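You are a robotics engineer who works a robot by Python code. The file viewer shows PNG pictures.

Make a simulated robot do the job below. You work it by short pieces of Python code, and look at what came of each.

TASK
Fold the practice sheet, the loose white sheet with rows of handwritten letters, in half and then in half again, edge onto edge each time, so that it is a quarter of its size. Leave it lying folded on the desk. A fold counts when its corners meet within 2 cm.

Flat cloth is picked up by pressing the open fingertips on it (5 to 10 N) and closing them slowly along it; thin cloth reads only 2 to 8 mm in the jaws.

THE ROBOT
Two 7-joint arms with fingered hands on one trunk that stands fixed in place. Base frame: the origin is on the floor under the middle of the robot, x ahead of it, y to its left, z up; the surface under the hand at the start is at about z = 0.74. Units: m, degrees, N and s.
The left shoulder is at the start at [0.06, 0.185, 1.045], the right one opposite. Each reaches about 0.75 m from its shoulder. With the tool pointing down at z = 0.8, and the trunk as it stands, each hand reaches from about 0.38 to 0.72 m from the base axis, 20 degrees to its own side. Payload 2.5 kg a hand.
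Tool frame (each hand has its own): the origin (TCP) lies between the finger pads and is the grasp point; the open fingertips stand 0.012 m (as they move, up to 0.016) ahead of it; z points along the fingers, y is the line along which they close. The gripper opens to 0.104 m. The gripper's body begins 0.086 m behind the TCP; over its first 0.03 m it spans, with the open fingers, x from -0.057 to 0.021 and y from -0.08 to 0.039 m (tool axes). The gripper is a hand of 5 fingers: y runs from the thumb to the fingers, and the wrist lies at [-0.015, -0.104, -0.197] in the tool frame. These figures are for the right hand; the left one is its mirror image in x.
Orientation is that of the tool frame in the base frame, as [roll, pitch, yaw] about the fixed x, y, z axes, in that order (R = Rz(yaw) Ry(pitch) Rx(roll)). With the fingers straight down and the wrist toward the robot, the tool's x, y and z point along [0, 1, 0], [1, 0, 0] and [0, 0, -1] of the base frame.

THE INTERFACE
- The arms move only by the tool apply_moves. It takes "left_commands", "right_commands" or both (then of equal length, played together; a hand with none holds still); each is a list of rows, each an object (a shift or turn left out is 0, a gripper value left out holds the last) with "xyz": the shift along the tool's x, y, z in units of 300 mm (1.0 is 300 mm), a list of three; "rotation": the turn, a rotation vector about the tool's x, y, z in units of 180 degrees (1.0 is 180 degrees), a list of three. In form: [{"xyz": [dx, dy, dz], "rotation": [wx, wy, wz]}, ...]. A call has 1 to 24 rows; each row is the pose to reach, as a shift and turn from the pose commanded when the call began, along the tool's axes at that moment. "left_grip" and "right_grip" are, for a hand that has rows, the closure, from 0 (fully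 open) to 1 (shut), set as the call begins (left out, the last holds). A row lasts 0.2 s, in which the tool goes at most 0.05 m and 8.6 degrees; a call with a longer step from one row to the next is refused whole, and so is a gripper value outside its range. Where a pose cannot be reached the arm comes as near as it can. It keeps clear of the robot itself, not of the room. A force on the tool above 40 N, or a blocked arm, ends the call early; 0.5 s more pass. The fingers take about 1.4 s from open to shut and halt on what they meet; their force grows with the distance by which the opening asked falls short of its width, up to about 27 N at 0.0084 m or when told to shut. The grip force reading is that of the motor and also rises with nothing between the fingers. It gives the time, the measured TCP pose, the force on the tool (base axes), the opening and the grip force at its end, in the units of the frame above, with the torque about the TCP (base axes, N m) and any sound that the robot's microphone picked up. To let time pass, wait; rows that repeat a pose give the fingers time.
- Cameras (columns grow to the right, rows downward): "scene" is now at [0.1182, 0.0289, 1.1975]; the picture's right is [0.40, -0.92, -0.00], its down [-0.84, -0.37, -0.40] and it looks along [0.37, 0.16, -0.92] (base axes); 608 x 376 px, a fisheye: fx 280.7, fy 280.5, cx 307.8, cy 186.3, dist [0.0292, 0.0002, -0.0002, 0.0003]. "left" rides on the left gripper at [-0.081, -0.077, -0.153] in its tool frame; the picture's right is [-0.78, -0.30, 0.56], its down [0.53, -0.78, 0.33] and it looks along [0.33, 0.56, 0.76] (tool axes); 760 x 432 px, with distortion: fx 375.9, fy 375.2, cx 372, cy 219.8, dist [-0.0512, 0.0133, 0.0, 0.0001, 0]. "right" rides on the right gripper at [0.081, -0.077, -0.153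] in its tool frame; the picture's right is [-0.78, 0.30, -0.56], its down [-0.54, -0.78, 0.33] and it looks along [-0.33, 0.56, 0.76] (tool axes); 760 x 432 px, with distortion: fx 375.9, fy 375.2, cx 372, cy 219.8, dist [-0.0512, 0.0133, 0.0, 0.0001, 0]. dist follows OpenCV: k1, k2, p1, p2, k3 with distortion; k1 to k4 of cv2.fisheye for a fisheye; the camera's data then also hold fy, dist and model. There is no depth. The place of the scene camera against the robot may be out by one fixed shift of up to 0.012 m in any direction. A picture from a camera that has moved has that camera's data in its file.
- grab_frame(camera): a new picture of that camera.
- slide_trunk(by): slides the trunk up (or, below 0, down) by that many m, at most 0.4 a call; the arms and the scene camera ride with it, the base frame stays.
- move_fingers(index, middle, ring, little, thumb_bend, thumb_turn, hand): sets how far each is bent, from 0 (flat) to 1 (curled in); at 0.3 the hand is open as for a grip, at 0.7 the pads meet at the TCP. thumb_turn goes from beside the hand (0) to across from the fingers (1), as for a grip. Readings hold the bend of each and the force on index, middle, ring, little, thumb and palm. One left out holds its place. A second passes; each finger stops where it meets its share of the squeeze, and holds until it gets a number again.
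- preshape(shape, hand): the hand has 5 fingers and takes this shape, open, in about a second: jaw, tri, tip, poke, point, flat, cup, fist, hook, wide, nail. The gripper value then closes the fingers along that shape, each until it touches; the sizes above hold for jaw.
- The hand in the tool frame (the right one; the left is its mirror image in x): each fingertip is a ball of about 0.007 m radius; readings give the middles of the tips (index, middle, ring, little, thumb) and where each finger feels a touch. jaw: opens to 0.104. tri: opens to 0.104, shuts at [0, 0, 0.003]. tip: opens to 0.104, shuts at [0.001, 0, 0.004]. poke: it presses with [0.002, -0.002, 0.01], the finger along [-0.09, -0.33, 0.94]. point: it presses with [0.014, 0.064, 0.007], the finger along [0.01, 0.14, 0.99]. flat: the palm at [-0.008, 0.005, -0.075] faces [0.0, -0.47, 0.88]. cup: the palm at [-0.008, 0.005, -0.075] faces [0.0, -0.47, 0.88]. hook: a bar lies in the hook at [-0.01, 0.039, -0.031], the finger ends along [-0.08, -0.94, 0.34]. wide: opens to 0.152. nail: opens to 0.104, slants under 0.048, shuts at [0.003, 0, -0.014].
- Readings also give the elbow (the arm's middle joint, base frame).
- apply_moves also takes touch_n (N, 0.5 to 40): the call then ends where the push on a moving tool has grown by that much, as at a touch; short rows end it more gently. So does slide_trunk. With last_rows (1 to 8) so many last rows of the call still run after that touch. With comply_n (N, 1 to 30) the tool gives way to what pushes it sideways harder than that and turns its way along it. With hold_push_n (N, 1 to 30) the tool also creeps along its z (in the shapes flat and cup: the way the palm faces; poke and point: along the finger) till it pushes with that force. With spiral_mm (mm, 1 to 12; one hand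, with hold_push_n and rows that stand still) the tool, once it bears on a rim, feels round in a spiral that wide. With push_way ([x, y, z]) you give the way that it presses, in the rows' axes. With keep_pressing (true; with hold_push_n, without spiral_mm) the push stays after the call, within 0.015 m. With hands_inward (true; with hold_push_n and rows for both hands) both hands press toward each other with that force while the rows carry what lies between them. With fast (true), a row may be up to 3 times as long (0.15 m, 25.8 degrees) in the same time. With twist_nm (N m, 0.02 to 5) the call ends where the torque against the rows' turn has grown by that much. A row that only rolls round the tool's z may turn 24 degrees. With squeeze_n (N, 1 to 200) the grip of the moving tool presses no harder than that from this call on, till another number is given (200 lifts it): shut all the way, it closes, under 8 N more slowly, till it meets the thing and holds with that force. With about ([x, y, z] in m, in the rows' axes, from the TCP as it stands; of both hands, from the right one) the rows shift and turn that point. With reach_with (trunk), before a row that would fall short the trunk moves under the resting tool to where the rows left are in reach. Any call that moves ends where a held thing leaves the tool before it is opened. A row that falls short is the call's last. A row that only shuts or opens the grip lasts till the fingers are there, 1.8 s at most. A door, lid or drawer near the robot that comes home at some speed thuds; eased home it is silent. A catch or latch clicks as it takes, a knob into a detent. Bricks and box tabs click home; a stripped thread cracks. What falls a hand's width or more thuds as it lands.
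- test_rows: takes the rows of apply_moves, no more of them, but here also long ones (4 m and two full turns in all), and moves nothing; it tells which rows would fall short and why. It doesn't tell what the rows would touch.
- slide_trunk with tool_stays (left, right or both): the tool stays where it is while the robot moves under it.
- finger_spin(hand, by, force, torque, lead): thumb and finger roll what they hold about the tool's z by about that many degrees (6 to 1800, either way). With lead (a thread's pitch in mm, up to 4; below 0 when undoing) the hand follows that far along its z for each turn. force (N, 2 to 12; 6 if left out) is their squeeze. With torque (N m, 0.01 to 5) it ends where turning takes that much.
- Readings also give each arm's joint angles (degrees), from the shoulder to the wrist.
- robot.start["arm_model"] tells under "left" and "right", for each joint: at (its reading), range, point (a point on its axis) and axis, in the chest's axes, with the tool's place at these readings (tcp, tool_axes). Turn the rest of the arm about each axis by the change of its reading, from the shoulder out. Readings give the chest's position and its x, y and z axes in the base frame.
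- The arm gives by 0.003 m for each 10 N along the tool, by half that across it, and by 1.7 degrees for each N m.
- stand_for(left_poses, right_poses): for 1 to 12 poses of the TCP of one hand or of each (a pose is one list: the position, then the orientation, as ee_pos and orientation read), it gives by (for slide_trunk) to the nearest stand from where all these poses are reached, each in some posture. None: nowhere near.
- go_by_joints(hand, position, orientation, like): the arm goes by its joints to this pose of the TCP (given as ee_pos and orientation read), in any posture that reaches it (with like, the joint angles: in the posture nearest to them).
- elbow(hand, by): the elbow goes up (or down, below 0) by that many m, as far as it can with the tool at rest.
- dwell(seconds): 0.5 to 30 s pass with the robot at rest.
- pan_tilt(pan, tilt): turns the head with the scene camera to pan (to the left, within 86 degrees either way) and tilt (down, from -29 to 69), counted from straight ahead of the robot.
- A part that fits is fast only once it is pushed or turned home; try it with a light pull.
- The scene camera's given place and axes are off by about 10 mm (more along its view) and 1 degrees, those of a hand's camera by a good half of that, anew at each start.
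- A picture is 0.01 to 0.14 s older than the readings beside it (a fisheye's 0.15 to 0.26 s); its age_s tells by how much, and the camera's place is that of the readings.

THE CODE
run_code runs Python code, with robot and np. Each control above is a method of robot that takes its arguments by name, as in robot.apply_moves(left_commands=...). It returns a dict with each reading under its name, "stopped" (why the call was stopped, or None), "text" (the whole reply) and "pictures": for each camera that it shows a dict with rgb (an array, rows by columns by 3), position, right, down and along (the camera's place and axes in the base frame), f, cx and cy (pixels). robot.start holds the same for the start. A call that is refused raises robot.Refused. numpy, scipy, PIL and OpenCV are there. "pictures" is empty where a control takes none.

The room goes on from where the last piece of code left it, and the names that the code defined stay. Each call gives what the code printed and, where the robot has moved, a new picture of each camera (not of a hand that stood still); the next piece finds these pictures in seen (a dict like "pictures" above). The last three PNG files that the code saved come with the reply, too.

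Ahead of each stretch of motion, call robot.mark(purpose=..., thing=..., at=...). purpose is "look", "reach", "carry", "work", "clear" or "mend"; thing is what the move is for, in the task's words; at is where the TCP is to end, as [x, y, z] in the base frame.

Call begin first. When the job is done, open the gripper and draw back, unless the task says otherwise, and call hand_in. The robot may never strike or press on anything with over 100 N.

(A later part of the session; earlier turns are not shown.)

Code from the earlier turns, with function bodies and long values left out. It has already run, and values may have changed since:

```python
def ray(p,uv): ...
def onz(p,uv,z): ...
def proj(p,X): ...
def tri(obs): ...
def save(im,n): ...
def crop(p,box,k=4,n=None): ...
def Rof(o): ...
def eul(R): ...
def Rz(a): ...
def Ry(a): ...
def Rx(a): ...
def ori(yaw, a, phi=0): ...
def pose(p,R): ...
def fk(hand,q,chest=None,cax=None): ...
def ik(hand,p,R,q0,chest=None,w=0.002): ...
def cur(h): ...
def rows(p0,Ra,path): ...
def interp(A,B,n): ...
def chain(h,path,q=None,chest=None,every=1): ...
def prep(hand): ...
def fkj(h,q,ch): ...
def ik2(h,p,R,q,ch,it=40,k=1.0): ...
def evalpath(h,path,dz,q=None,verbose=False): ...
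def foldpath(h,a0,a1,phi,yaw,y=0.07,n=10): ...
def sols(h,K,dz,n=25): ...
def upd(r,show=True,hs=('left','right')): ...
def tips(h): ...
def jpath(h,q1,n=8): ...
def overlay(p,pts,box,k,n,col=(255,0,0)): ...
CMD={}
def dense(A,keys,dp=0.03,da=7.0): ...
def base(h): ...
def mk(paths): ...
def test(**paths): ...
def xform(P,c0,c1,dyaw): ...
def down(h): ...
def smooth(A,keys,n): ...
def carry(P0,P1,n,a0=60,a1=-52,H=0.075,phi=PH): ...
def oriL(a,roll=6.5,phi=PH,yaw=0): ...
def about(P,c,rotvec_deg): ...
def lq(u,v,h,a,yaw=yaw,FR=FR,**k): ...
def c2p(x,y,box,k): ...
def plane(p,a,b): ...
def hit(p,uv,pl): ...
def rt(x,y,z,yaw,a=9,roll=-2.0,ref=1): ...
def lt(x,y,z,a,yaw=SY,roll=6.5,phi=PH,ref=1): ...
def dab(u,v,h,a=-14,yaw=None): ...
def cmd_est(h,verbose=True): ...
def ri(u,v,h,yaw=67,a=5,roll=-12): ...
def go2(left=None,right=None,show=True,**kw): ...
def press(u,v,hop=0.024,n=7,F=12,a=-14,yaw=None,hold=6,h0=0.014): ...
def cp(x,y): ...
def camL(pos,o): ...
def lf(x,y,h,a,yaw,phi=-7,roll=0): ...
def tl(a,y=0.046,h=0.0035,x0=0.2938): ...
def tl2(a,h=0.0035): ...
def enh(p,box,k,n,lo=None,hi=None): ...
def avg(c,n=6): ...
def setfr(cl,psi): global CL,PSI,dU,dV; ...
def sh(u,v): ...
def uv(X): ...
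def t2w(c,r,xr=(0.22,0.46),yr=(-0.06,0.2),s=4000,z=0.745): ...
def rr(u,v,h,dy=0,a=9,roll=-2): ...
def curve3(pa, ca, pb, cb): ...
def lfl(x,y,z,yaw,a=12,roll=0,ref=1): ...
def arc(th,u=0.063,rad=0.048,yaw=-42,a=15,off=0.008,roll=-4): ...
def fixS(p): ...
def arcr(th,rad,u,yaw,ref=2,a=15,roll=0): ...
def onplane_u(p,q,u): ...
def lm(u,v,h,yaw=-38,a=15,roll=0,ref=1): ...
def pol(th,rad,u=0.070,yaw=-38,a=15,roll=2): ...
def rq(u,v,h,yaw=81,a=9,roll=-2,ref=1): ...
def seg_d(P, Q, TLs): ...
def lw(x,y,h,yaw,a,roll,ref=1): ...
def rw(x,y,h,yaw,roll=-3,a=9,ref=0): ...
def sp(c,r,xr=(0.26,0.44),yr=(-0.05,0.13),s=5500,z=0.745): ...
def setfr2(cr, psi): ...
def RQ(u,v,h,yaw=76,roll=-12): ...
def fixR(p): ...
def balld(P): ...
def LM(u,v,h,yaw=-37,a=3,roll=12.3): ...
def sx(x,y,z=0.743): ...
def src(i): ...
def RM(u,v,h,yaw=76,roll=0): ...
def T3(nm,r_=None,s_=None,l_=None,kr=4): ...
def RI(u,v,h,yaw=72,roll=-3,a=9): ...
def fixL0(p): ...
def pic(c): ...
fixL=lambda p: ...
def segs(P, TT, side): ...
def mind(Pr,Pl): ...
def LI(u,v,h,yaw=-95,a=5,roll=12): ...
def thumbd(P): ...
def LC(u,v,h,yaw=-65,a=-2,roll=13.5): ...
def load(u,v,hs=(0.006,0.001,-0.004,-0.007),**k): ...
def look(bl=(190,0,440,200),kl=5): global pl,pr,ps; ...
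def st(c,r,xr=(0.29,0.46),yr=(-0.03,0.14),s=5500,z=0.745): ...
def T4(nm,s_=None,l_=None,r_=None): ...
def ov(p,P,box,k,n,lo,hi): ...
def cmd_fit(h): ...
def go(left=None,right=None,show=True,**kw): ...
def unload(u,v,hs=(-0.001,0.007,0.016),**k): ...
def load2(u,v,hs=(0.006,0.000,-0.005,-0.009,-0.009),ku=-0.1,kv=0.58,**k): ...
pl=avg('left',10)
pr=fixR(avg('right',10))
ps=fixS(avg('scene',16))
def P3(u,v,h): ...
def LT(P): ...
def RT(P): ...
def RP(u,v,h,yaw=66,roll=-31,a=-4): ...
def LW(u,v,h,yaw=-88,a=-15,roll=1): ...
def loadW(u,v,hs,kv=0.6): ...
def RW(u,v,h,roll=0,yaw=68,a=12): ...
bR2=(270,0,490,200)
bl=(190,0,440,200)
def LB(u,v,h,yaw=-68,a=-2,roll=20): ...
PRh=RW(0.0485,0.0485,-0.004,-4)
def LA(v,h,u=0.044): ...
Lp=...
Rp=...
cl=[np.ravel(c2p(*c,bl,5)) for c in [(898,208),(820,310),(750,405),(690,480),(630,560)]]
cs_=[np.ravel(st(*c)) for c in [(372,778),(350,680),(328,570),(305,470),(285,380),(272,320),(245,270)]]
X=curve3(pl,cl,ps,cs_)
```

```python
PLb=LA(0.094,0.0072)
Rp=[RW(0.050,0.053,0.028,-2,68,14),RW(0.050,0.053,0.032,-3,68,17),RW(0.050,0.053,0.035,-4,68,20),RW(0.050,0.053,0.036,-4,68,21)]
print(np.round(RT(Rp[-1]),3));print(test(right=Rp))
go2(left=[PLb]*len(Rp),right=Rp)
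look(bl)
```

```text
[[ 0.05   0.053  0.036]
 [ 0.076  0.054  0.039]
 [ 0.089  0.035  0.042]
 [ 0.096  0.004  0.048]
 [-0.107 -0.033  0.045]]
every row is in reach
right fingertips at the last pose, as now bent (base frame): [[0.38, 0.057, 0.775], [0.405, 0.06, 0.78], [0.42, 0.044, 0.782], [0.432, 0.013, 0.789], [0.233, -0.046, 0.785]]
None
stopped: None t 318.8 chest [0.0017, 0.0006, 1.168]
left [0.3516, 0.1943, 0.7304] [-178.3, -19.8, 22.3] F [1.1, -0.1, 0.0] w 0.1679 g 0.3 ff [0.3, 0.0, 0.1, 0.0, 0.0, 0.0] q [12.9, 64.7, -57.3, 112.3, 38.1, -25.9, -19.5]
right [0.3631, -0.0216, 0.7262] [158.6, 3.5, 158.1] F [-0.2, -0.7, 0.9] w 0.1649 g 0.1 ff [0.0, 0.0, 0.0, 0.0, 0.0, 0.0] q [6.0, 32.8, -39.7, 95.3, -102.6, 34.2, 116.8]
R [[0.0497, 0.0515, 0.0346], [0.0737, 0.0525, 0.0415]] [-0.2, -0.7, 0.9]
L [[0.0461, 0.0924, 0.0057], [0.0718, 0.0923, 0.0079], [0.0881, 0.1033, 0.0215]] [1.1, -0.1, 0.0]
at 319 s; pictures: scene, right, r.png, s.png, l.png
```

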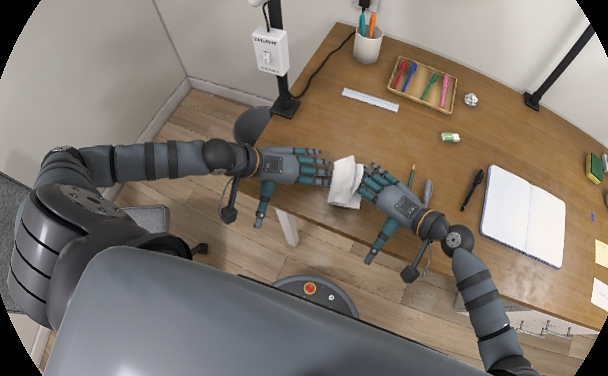

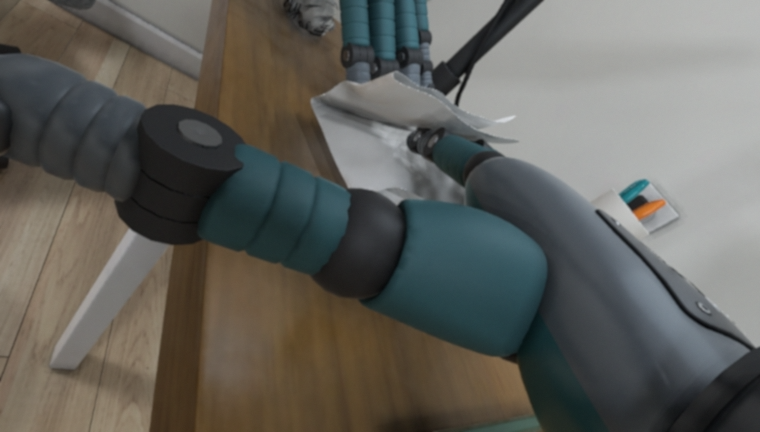

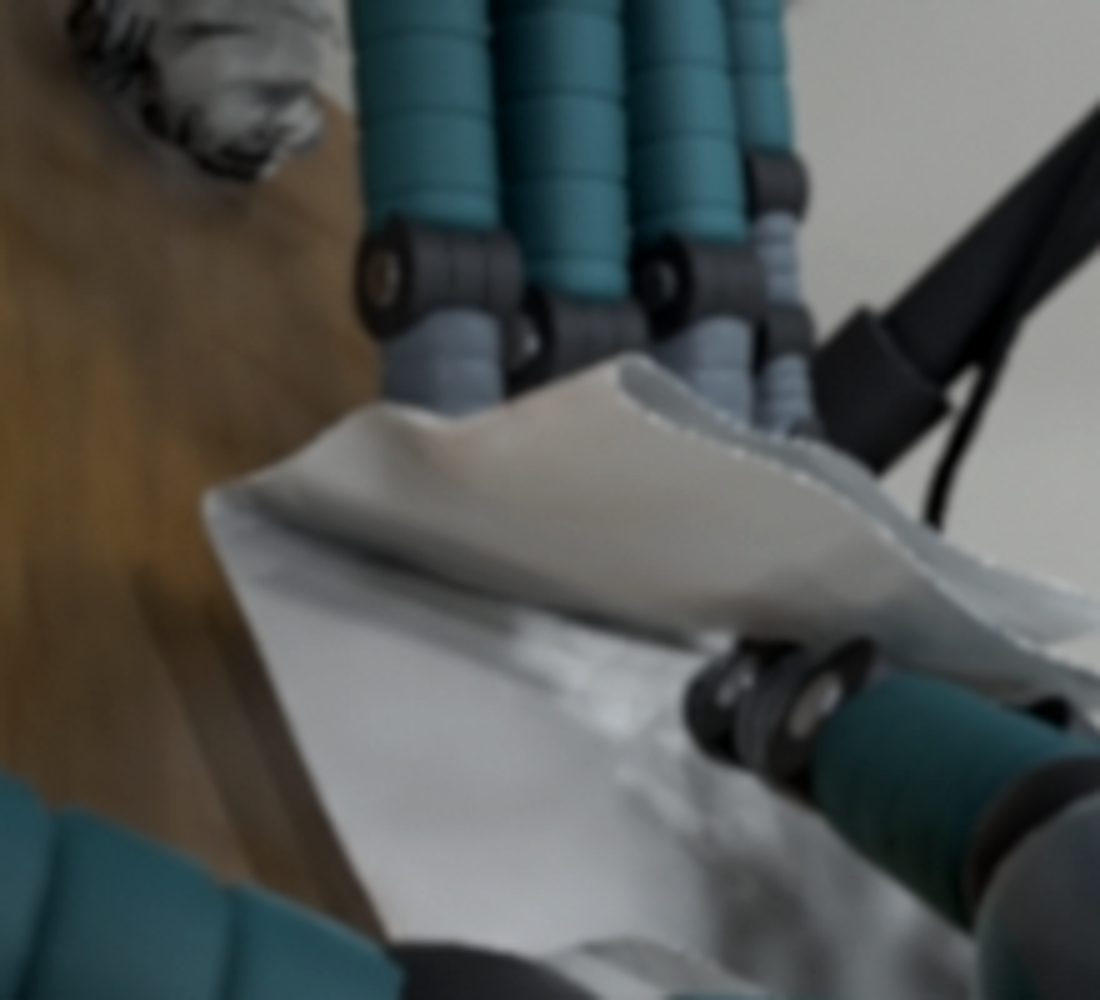

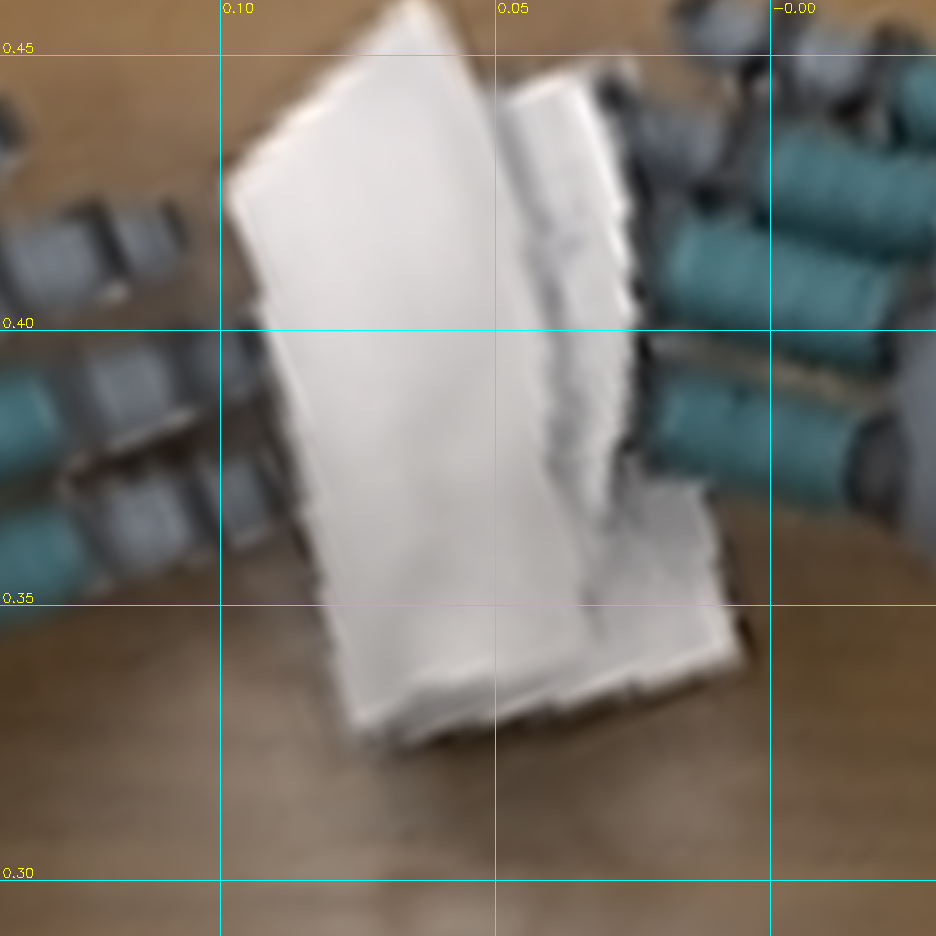

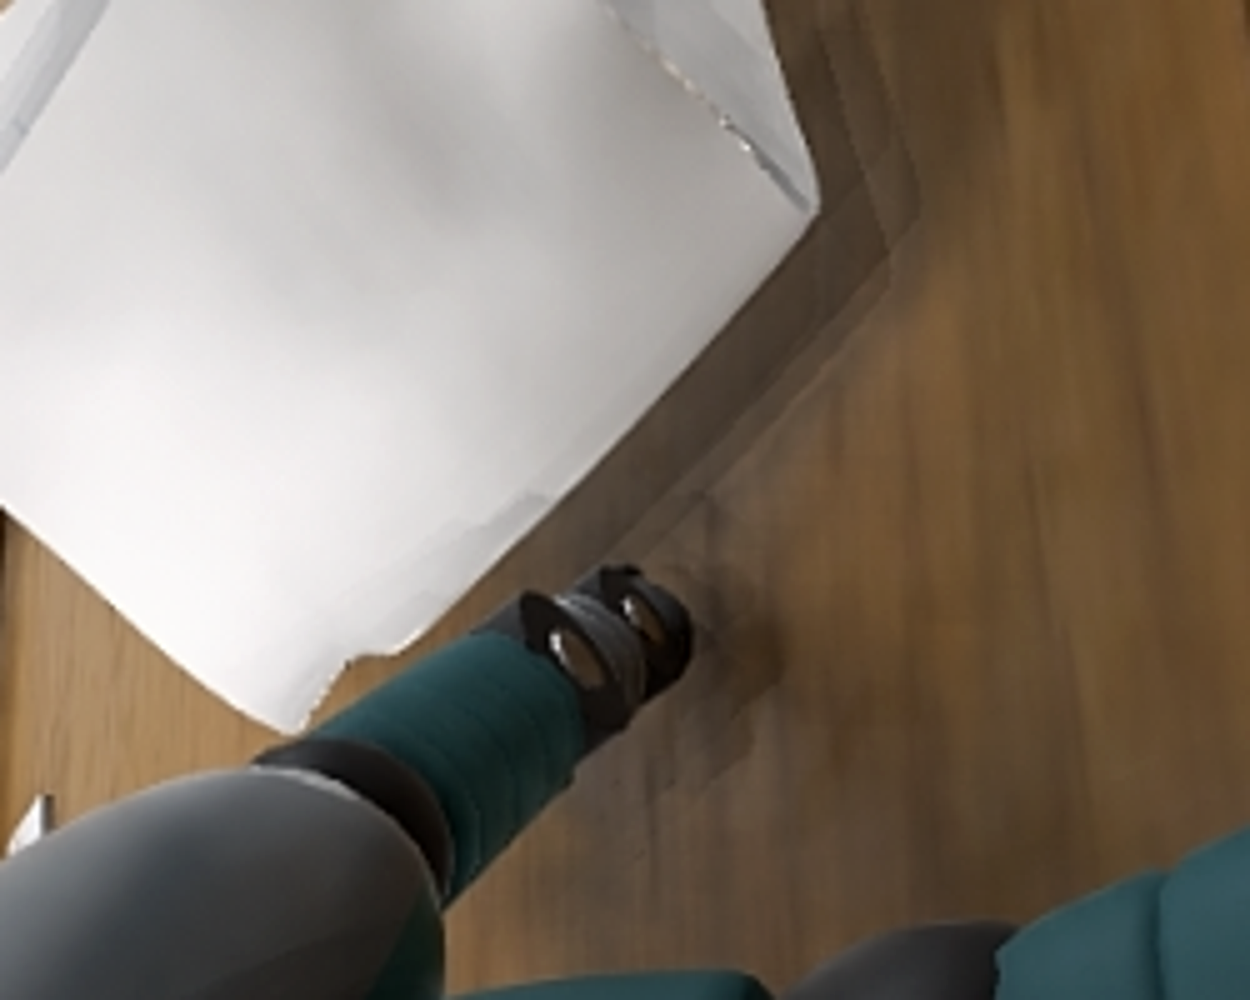

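```python
T4('apex',s_=(352,722),l_=(818,208),r_=(205,497))
cl=[np.ravel(c2p(*c,bl,5)) for c in [(818,208),(720,328),(620,440),(520,545),(400,652),(352,658),(298,733)]]
cs_=[np.ravel(st(*c)) for c in [(352,722),(328,620),(305,510),(282,410),(258,300),(245,250),(226,190)]]
X=curve3(pl,cl,ps,cs_);print('fold');print(np.round(np.c_[uv(X[:,:3]),X[:,3]],4))
print(np.round(uv(tips('right')),4))
```

```text
apex [-0.0046  0.0766  0.0154] [array([-0.2,  0.9]), array([-2.7,  1.9]), array([0.8, 0.9])]
fold
[[-0.0039  0.076   0.0147  5.6862]
 [ 0.0105  0.0782  0.0159  0.0017]
 [ 0.0282  0.08    0.0179  0.0936]
 [ 0.0466  0.0819  0.0208  0.0568]
 [ 0.0682  0.0842  0.026   0.0283]
 [ 0.0711  0.0847  0.0309  0.0271]
 [ 0.085   0.0872  0.0323  0.0572]]
[[ 0.0497  0.0515  0.0346]
 [ 0.0737  0.0525  0.0415]
 [ 0.0879  0.0336  0.0431]
 [ 0.0951  0.0029  0.049 ]
 [-0.1078 -0.0347  0.0457]]
at 319 s; pictures: none, as the robot has not moved
```

```python
Lp=[LA(0.088,0.0078,0.045),LA(0.082,0.008,0.046),LA(0.077,0.008,0.047),LA(0.073,0.008,0.047)]+[LA(0.073,0.008,0.047)]*4
Rp=[CMD['right']]*2+[RW(0.050,0.053,0.034,-3,68,20),RW(0.050,0.053,0.031,-2,68,18),RW(0.050,0.053,0.027,-1,68,16),RW(0.050,0.053,0.022,0,68,14),RW(0.050,0.053,0.018,1,68,12),RW(0.050,0.053,0.015,1,68,12)]
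print([mind(r,l)[0] for r,l in zip(Rp,Lp)]);print(test(left=Lp,right=Rp))
go2(left=Lp,right=Rp)
look(bl)
```

```text
[0.0426, 0.0382, 0.033, 0.0276, 0.0238, 0.0198, 0.0173, 0.0163]
every row is in reach
left fingertips at the last pose, as now bent (base frame): [[0.375, 0.076, 0.747], [0.4, 0.078, 0.748], [0.415, 0.091, 0.762], [0.422, 0.117, 0.783], [0.218, 0.164, 0.78]]
right fingertips at the last pose, as now bent (base frame): [[0.379, 0.057, 0.754], [0.405, 0.061, 0.755], [0.421, 0.044, 0.757], [0.433, 0.015, 0.766], [0.236, -0.043, 0.796]]
None
stopped: None t 320.8 chest [0.0018, 0.0005, 1.168]
left [0.3563, 0.1739, 0.7305] [-178.2, -19.8, 22.2] F [0.6, -0.3, 0.0] w 0.1676 g 0.3 ff [0.4, 0.0, 0.1, 0.0, 0.0, 0.0] q [13.5, 60.8, -56.6, 112.5, 35.5, -30.1, -18.0]
right [0.3565, -0.028, 0.7168] [167.6, -1.2, 158.2] F [0.2, 0.2, -0.2] w 0.1651 g 0.0 ff [0.0, 0.0, 0.0, 0.0, 0.0, 0.0] q [10.1, 31.8, -41.9, 95.7, -114.8, 42.8, 133.5]
R [[0.049, 0.0508, 0.0153], [0.0735, 0.0516, 0.0166]] [0.2, 0.2, -0.2]
L [[0.0482, 0.0726, 0.0063], [0.0738, 0.0713, 0.0079], [0.0904, 0.0823, 0.0214]] [0.6, -0.3, 0.0]
at 321 s; pictures: scene, right, left, r.png, s.png, l.png
```

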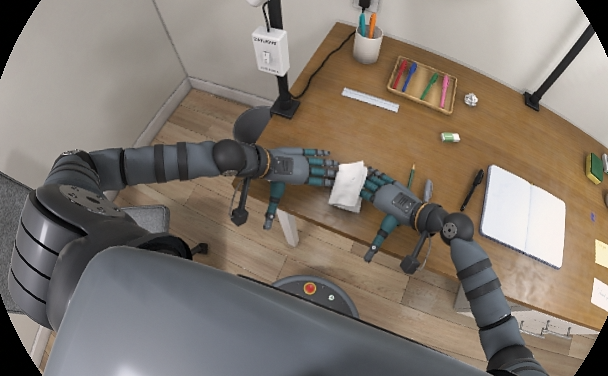

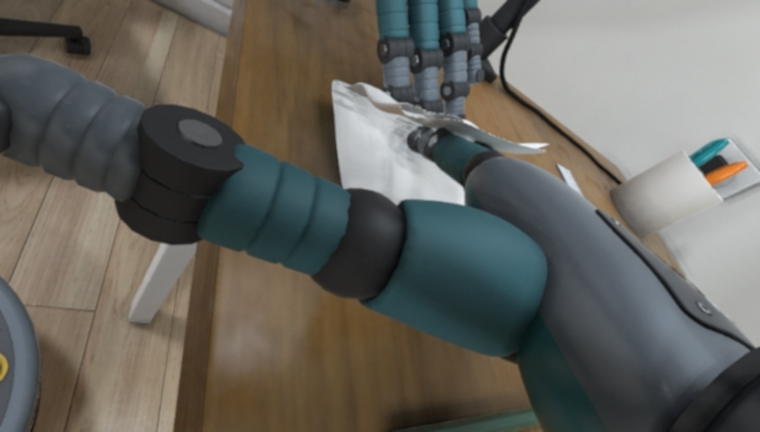

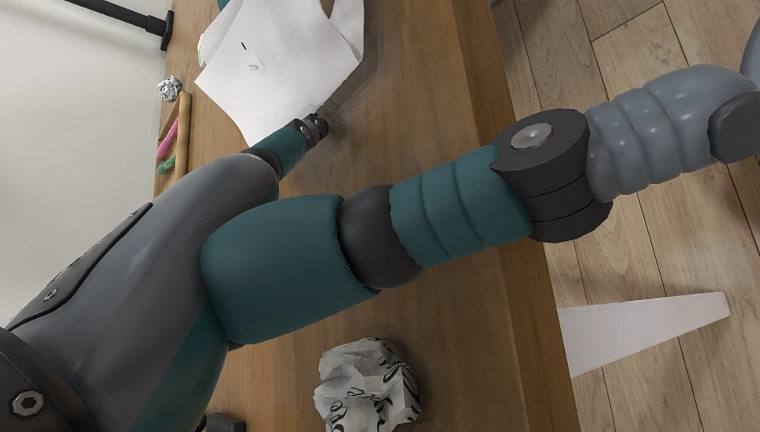

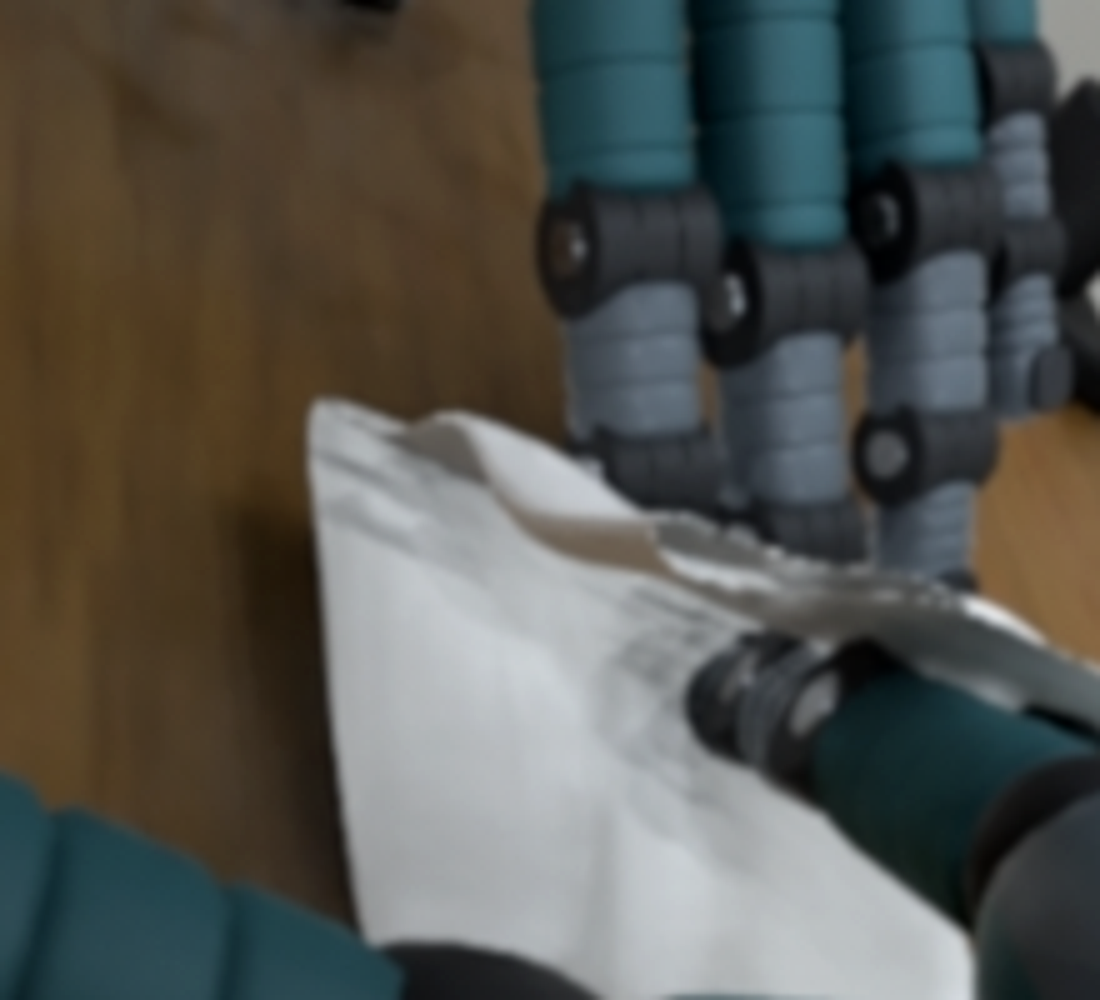

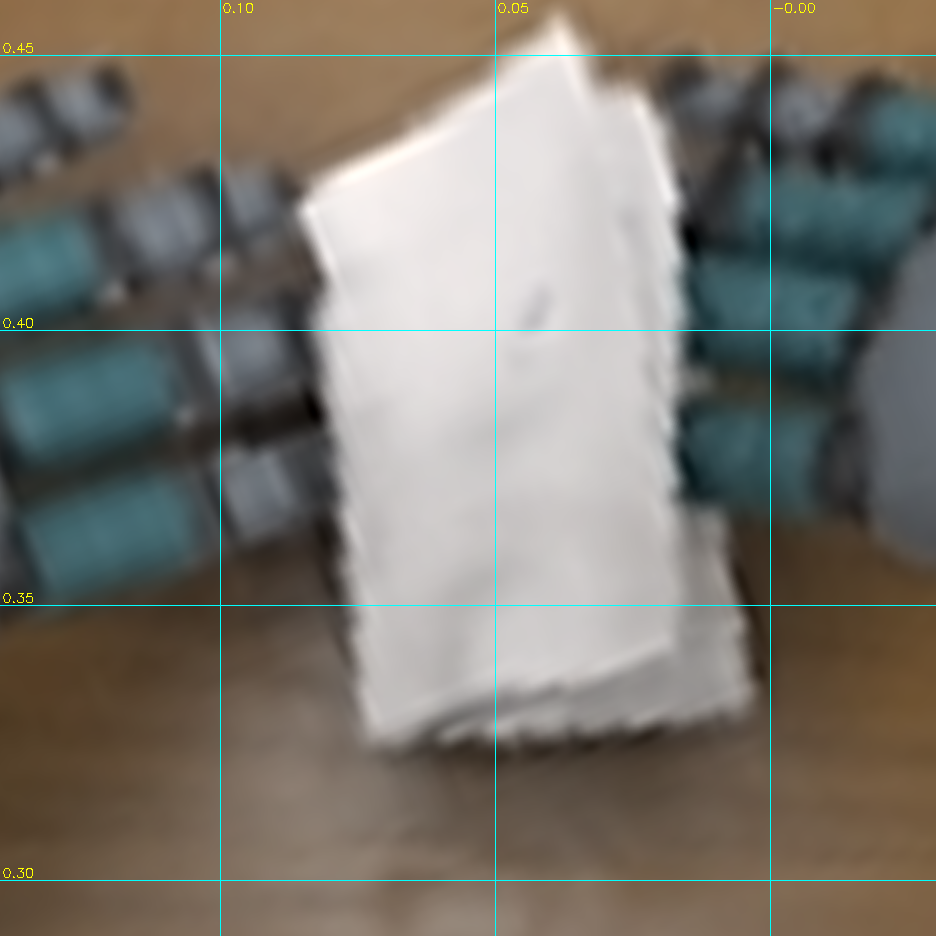

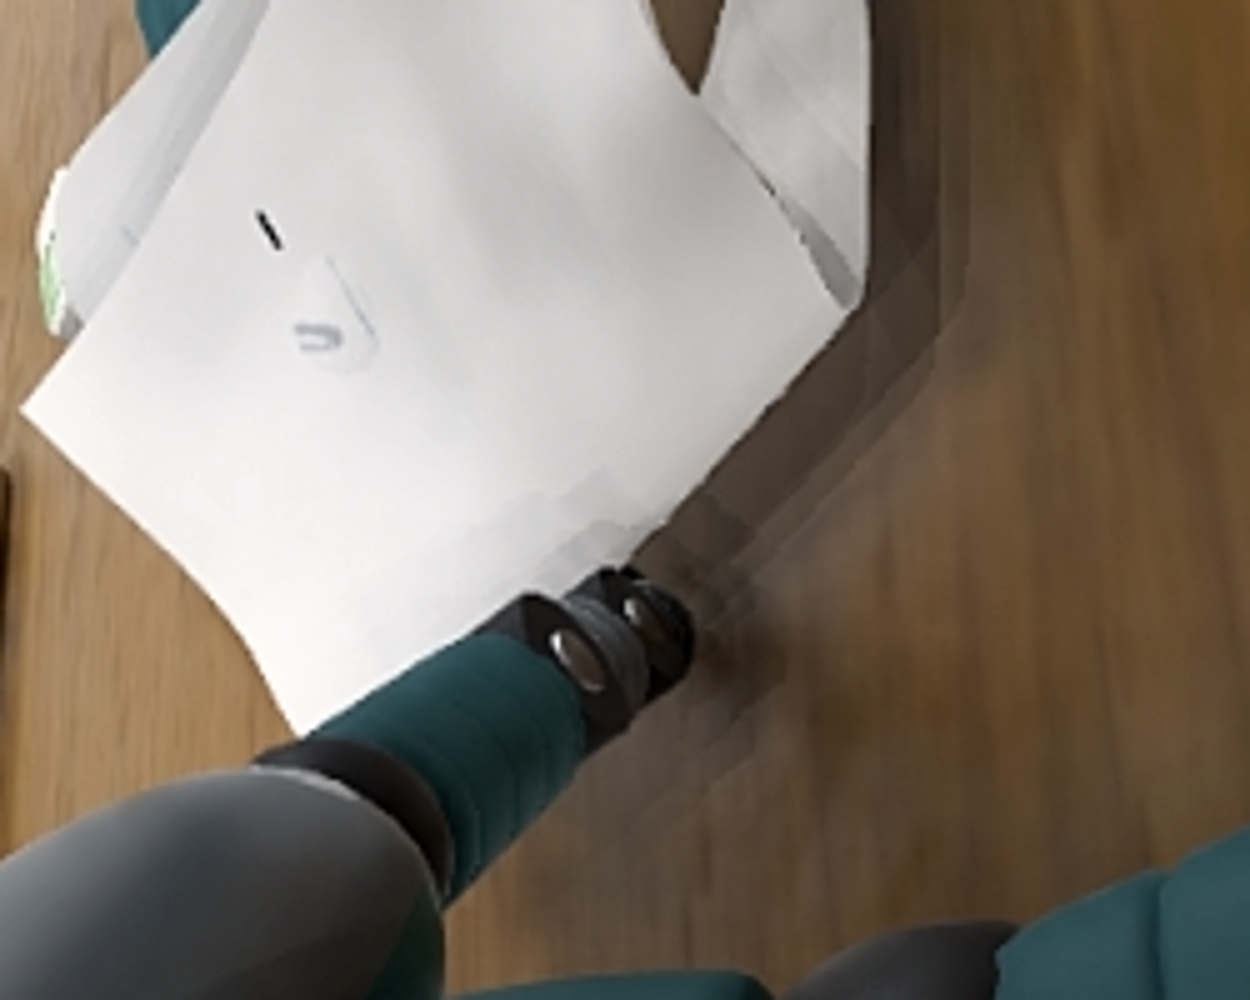

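```python
Rp=[RW(0.050,0.0525,0.010,0),RW(0.0495,0.052,0.005,0),RW(0.049,0.051,0.000,-1)]+[RW(0.049,0.0505,-0.001,-1)]*4
Lp=[LA(0.073,0.008,0.047)]*3+[LA(0.072,0.010,0.047),LA(0.0705,0.0125,0.047),LA(0.069,0.0145,0.047),LA(0.068,0.0155,0.047)]
print([mind(r,l)[0] for r,l in zip(Rp,Lp)]);print(test(left=Lp,right=Rp))
robot.mark(purpose='work',thing='practice sheet',at=[float(x) for x in Lp[-1][0]])
go2(left=Lp,right=Rp);PRh=Rp[-1]
look(bl)
```

```text
[0.0163, 0.0176, 0.0204, 0.0216, 0.0222, 0.0227, 0.0229]
every row is in reach
left fingertips at the last pose, as now bent (base frame): [[0.375, 0.072, 0.755], [0.401, 0.073, 0.756], [0.415, 0.086, 0.77], [0.422, 0.112, 0.79], [0.219, 0.158, 0.788]]
right fingertips at the last pose, as now bent (base frame): [[0.379, 0.055, 0.739], [0.404, 0.058, 0.74], [0.42, 0.041, 0.742], [0.432, 0.012, 0.752], [0.234, -0.045, 0.776]]
None
stopped: None t 322.6 chest [0.0014, 0.0004, 1.168]
left [0.3556, 0.1692, 0.7372] [-177.5, -19.8, 22.3] F [1.7, 1.6, -3.2] w 0.1672 g 0.0 ff [0.0, 0.0, 0.0, 0.1, 0.0, 0.0] q [13.7, 60.5, -55.9, 114.4, 34.4, -32.7, -16.6]
right [0.359, -0.0274, 0.7044] [166.3, 0.5, 158.1] F [-2.3, -2.5, 5.9] w 0.1659 g 0.1 ff [0.0, 0.1, 0.1, 0.0, 0.0, 0.0] q [9.0, 31.2, -42.1, 93.0, -112.8, 39.2, 128.2]
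R [[0.0508, 0.0515, 0.0081], [0.0757, 0.0515, 0.0081]] [-2.3, -2.5, 5.9]
L [[0.0487, 0.0711, 0.0112], [0.0727, 0.0686, 0.0117], [0.0898, 0.0777, 0.027]] [1.7, 1.6, -3.2]
at 323 s; pictures: scene, right, left, r.png, s.png, l.png
```

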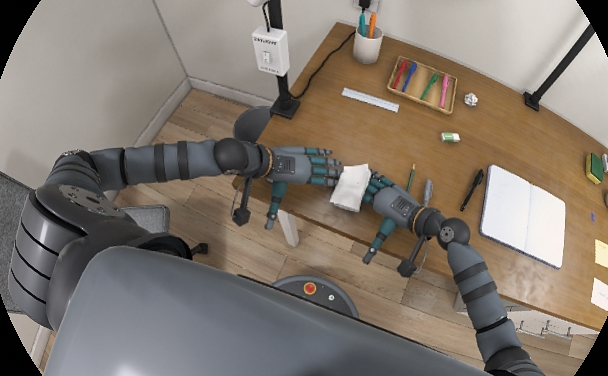

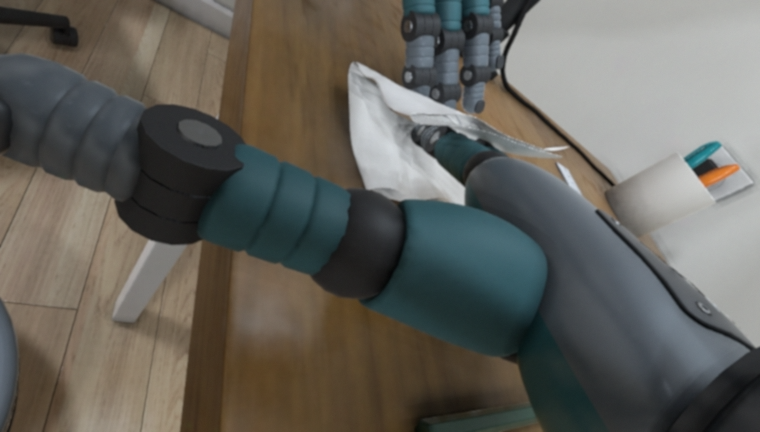

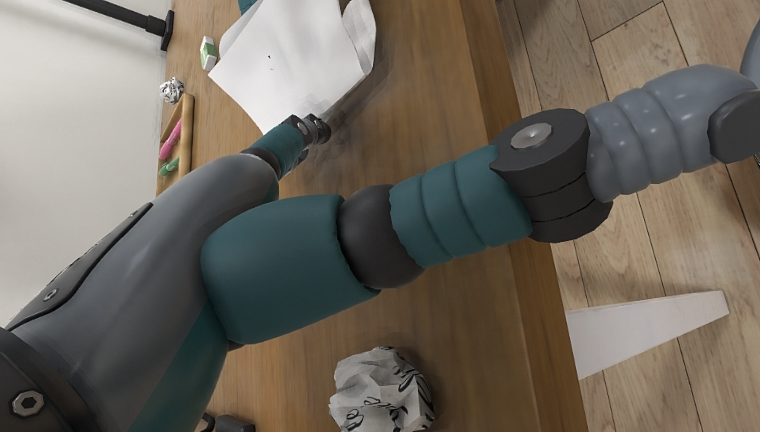

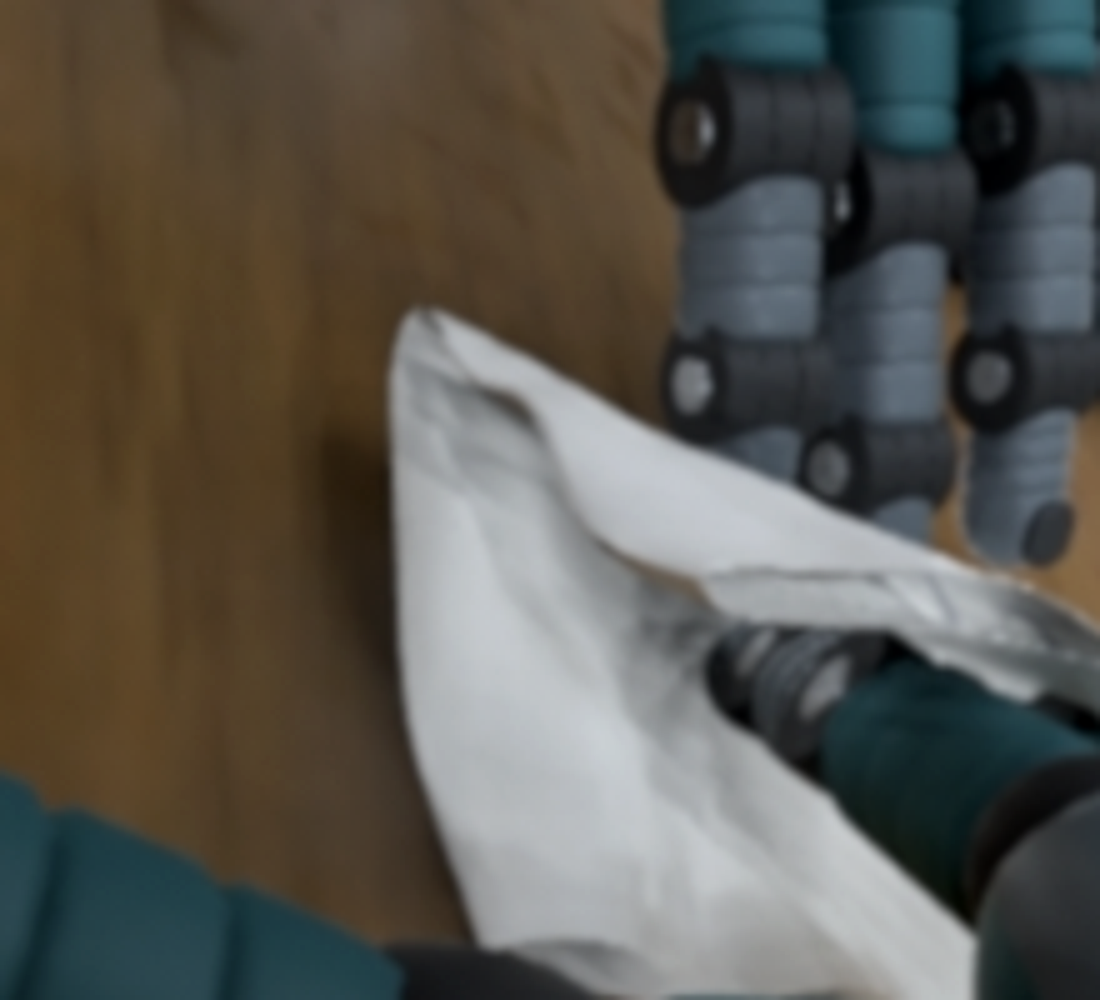

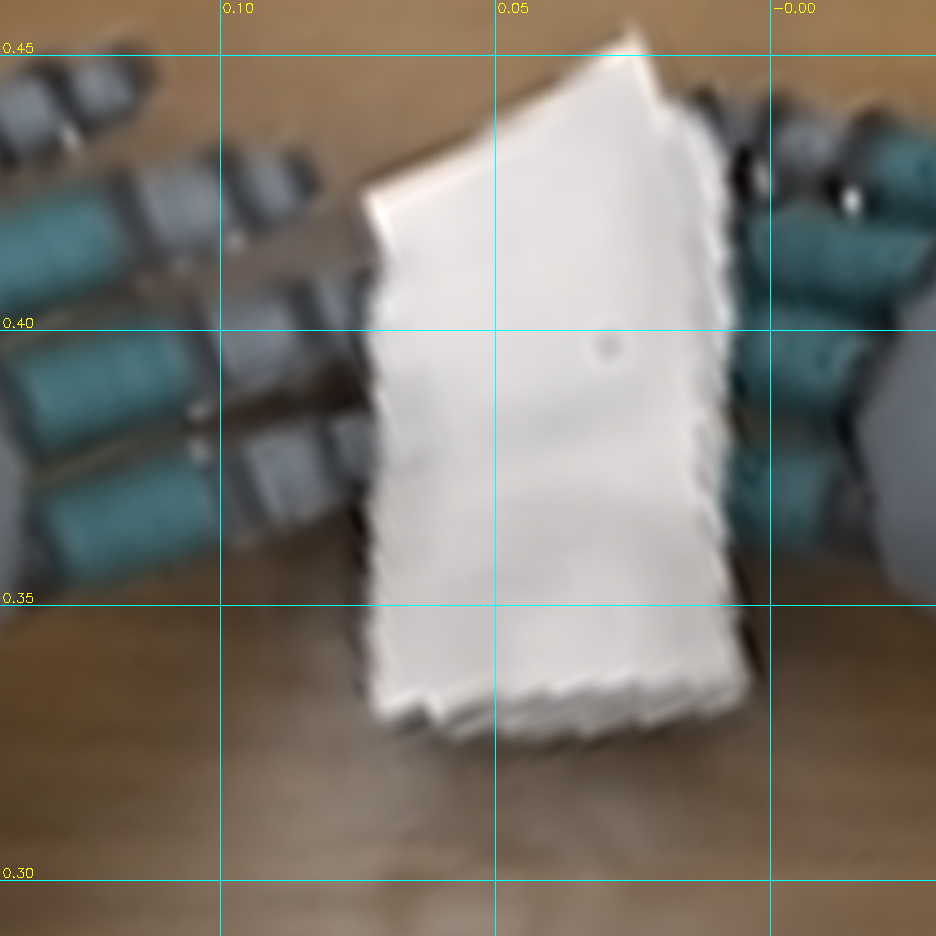

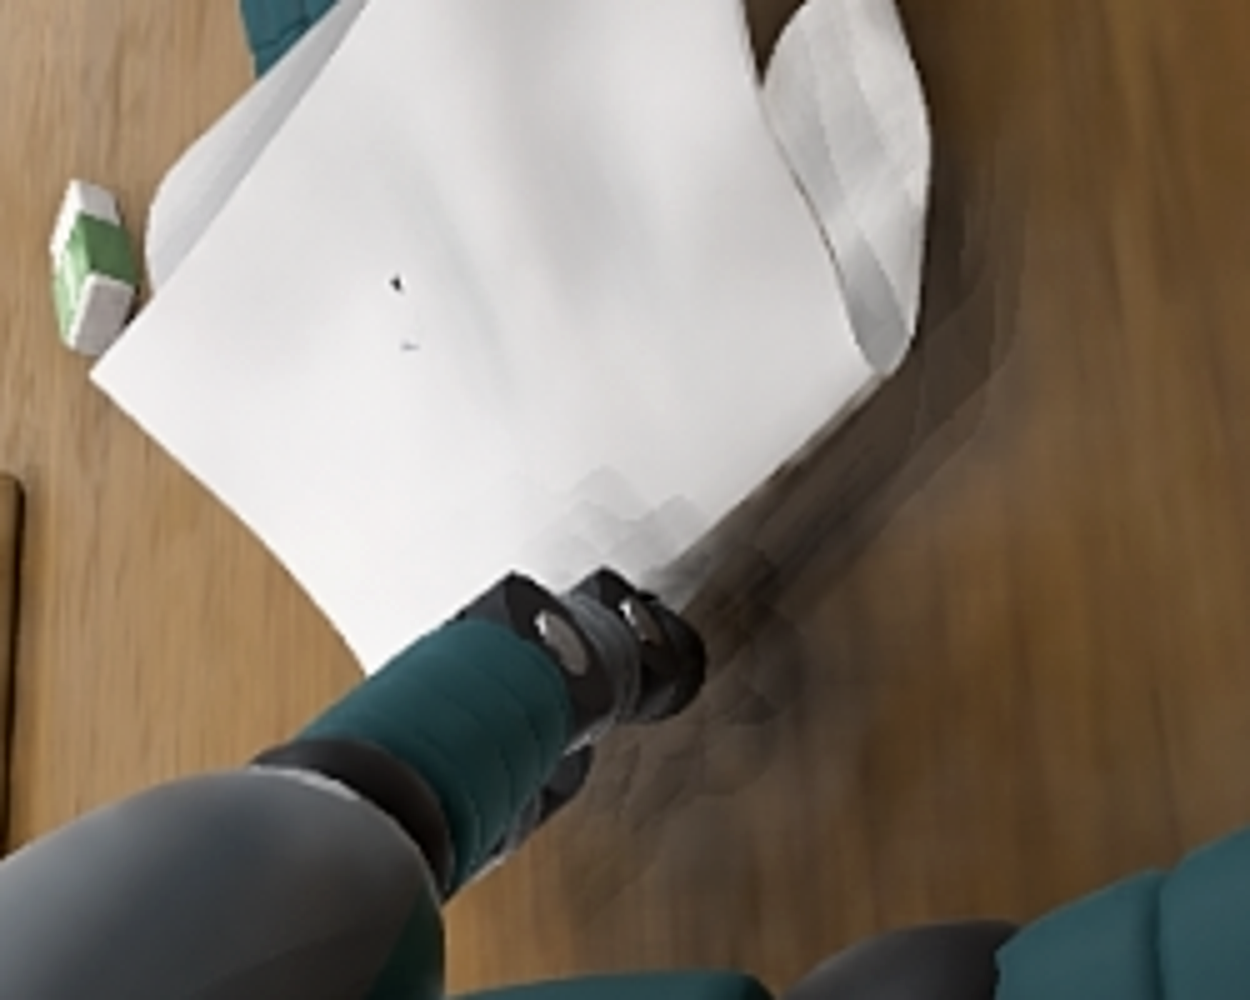

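```python
T4('apex',s_=(380,718),l_=(885,375),r_=(420,310))
T4('far',s_=(366,192),r_=(1020,582))
T4('LL',s_=(632,30),l_=(90,376))
cl=[np.ravel(c2p(*c,bl,5)) for c in [(880,378),(800,455),(730,515),(660,575)]]
cs_=[np.ravel(st(*c)) for c in [(375,718),(368,620),(370,500),(373,400),(372,300),(366,192)]]
X=curve3(pl,cl,ps,cs_);print('fold');print(np.round(np.c_[uv(X[:,:3]),X[:,3]],4))
cl=[np.ravel(c2p(*c,bl,5)) for c in [(890,375),(915,330),(922,260),(932,150),(920,70),(892,0)]]
cr=[np.ravel(c2p(*c,bR2,5)) for c in [(415,310),(393,360),(392,480),(398,640),(410,750),(440,850),(480,945)]]
X=curve3(pl,cl,pr,cr);print('spine bottom');print(np.round(np.c_[uv(X[:,:3]),X[:,3]],4))
```

```text
apex [-0.0032  0.0719  0.0173] [array([-0.2, -0. ]), array([-1.5, -0.4]), array([-1. ,  0.9])]
far [0.0833 0.0637 0.0291] [array([-0.2,  0.1]), array([0.9, 0.5])]
LL [0.0873 0.0169 0.0634] [array([-0.1, -0.3]), array([ 0.6, -0.9])]
fold
[[-0.003   0.0724  0.0171  0.4194]
 [ 0.0097  0.0719  0.0174  0.0921]
 [ 0.0217  0.0707  0.0179  0.0873]
 [ 0.0355  0.0689  0.018   0.0019]]
spine bottom
[[-0.0032  0.0715  0.0158  0.0623]
 [-0.0039  0.0647  0.0119  0.0332]
 [-0.0051  0.0557  0.0102  0.0261]
 [ 0.0057  0.0201 -0.0068  0.0223]
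 [ 0.0011  0.0144 -0.0025  0.022 ]
 [-0.0171  0.0379  0.0197  0.012 ]]
at 323 s; pictures: none, as the robot has not moved
```

```python
PRh=RW(0.049,0.0505,-0.003,-1)
Lp=[LA(0.0675,0.018,0.047),LA(0.0665,0.0205,0.047),LA(0.065,0.023,0.047),LA(0.063,0.025,0.047),LA(0.061,0.026,0.047)]
Rp=[PRh]*len(Lp)
print([mind(r,l)[0] for r,l in zip(Rp,Lp)]);print(test(left=Lp,right=Rp))
go2(left=Lp,right=Rp)
look(bl)
```

```text
[0.0264, 0.0281, 0.0294, 0.0303, 0.0301]
every row is in reach
left fingertips at the last pose, as now bent (base frame): [[0.377, 0.068, 0.764], [0.401, 0.068, 0.765], [0.416, 0.079, 0.78], [0.423, 0.105, 0.801], [0.219, 0.152, 0.798]]
right fingertips at the last pose, as now bent (base frame): [[0.379, 0.056, 0.74], [0.404, 0.059, 0.74], [0.42, 0.042, 0.74], [0.432, 0.012, 0.75], [0.234, -0.045, 0.774]]
None
stopped: None t 323.9 chest [0.0012, 0.0006, 1.1681]
left [0.3573, 0.1653, 0.7468] [-177.2, -19.8, 22.3] F [-0.1, 4.9, -4.4] w 0.1666 g 0.0 ff [0.0, 0.0, 0.0, 0.1, 0.0, 0.1] q [14.5, 60.3, -55.4, 116.5, 34.2, -35.9, -15.5]
right [0.3592, -0.0285, 0.702] [165.9, 0.6, 157.8] F [0.1, -4.0, 8.0] w 0.1664 g 0.1 ff [0.1, 0.0, 0.1, 0.1, 0.0, 0.0] q [8.7, 31.2, -41.9, 92.5, -111.7, 38.4, 126.9]
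R [[0.0517, 0.0514, 0.0069], [0.0771, 0.0501, 0.0062]] [0.1, -4.0, 8.0]
L [[0.0502, 0.0684, 0.0181], [0.0747, 0.0664, 0.0178], [0.0912, 0.0736, 0.0361]] [-0.1, 4.9, -4.4]
at 324 s; pictures: scene, left, r.png, s.png, l.png
```

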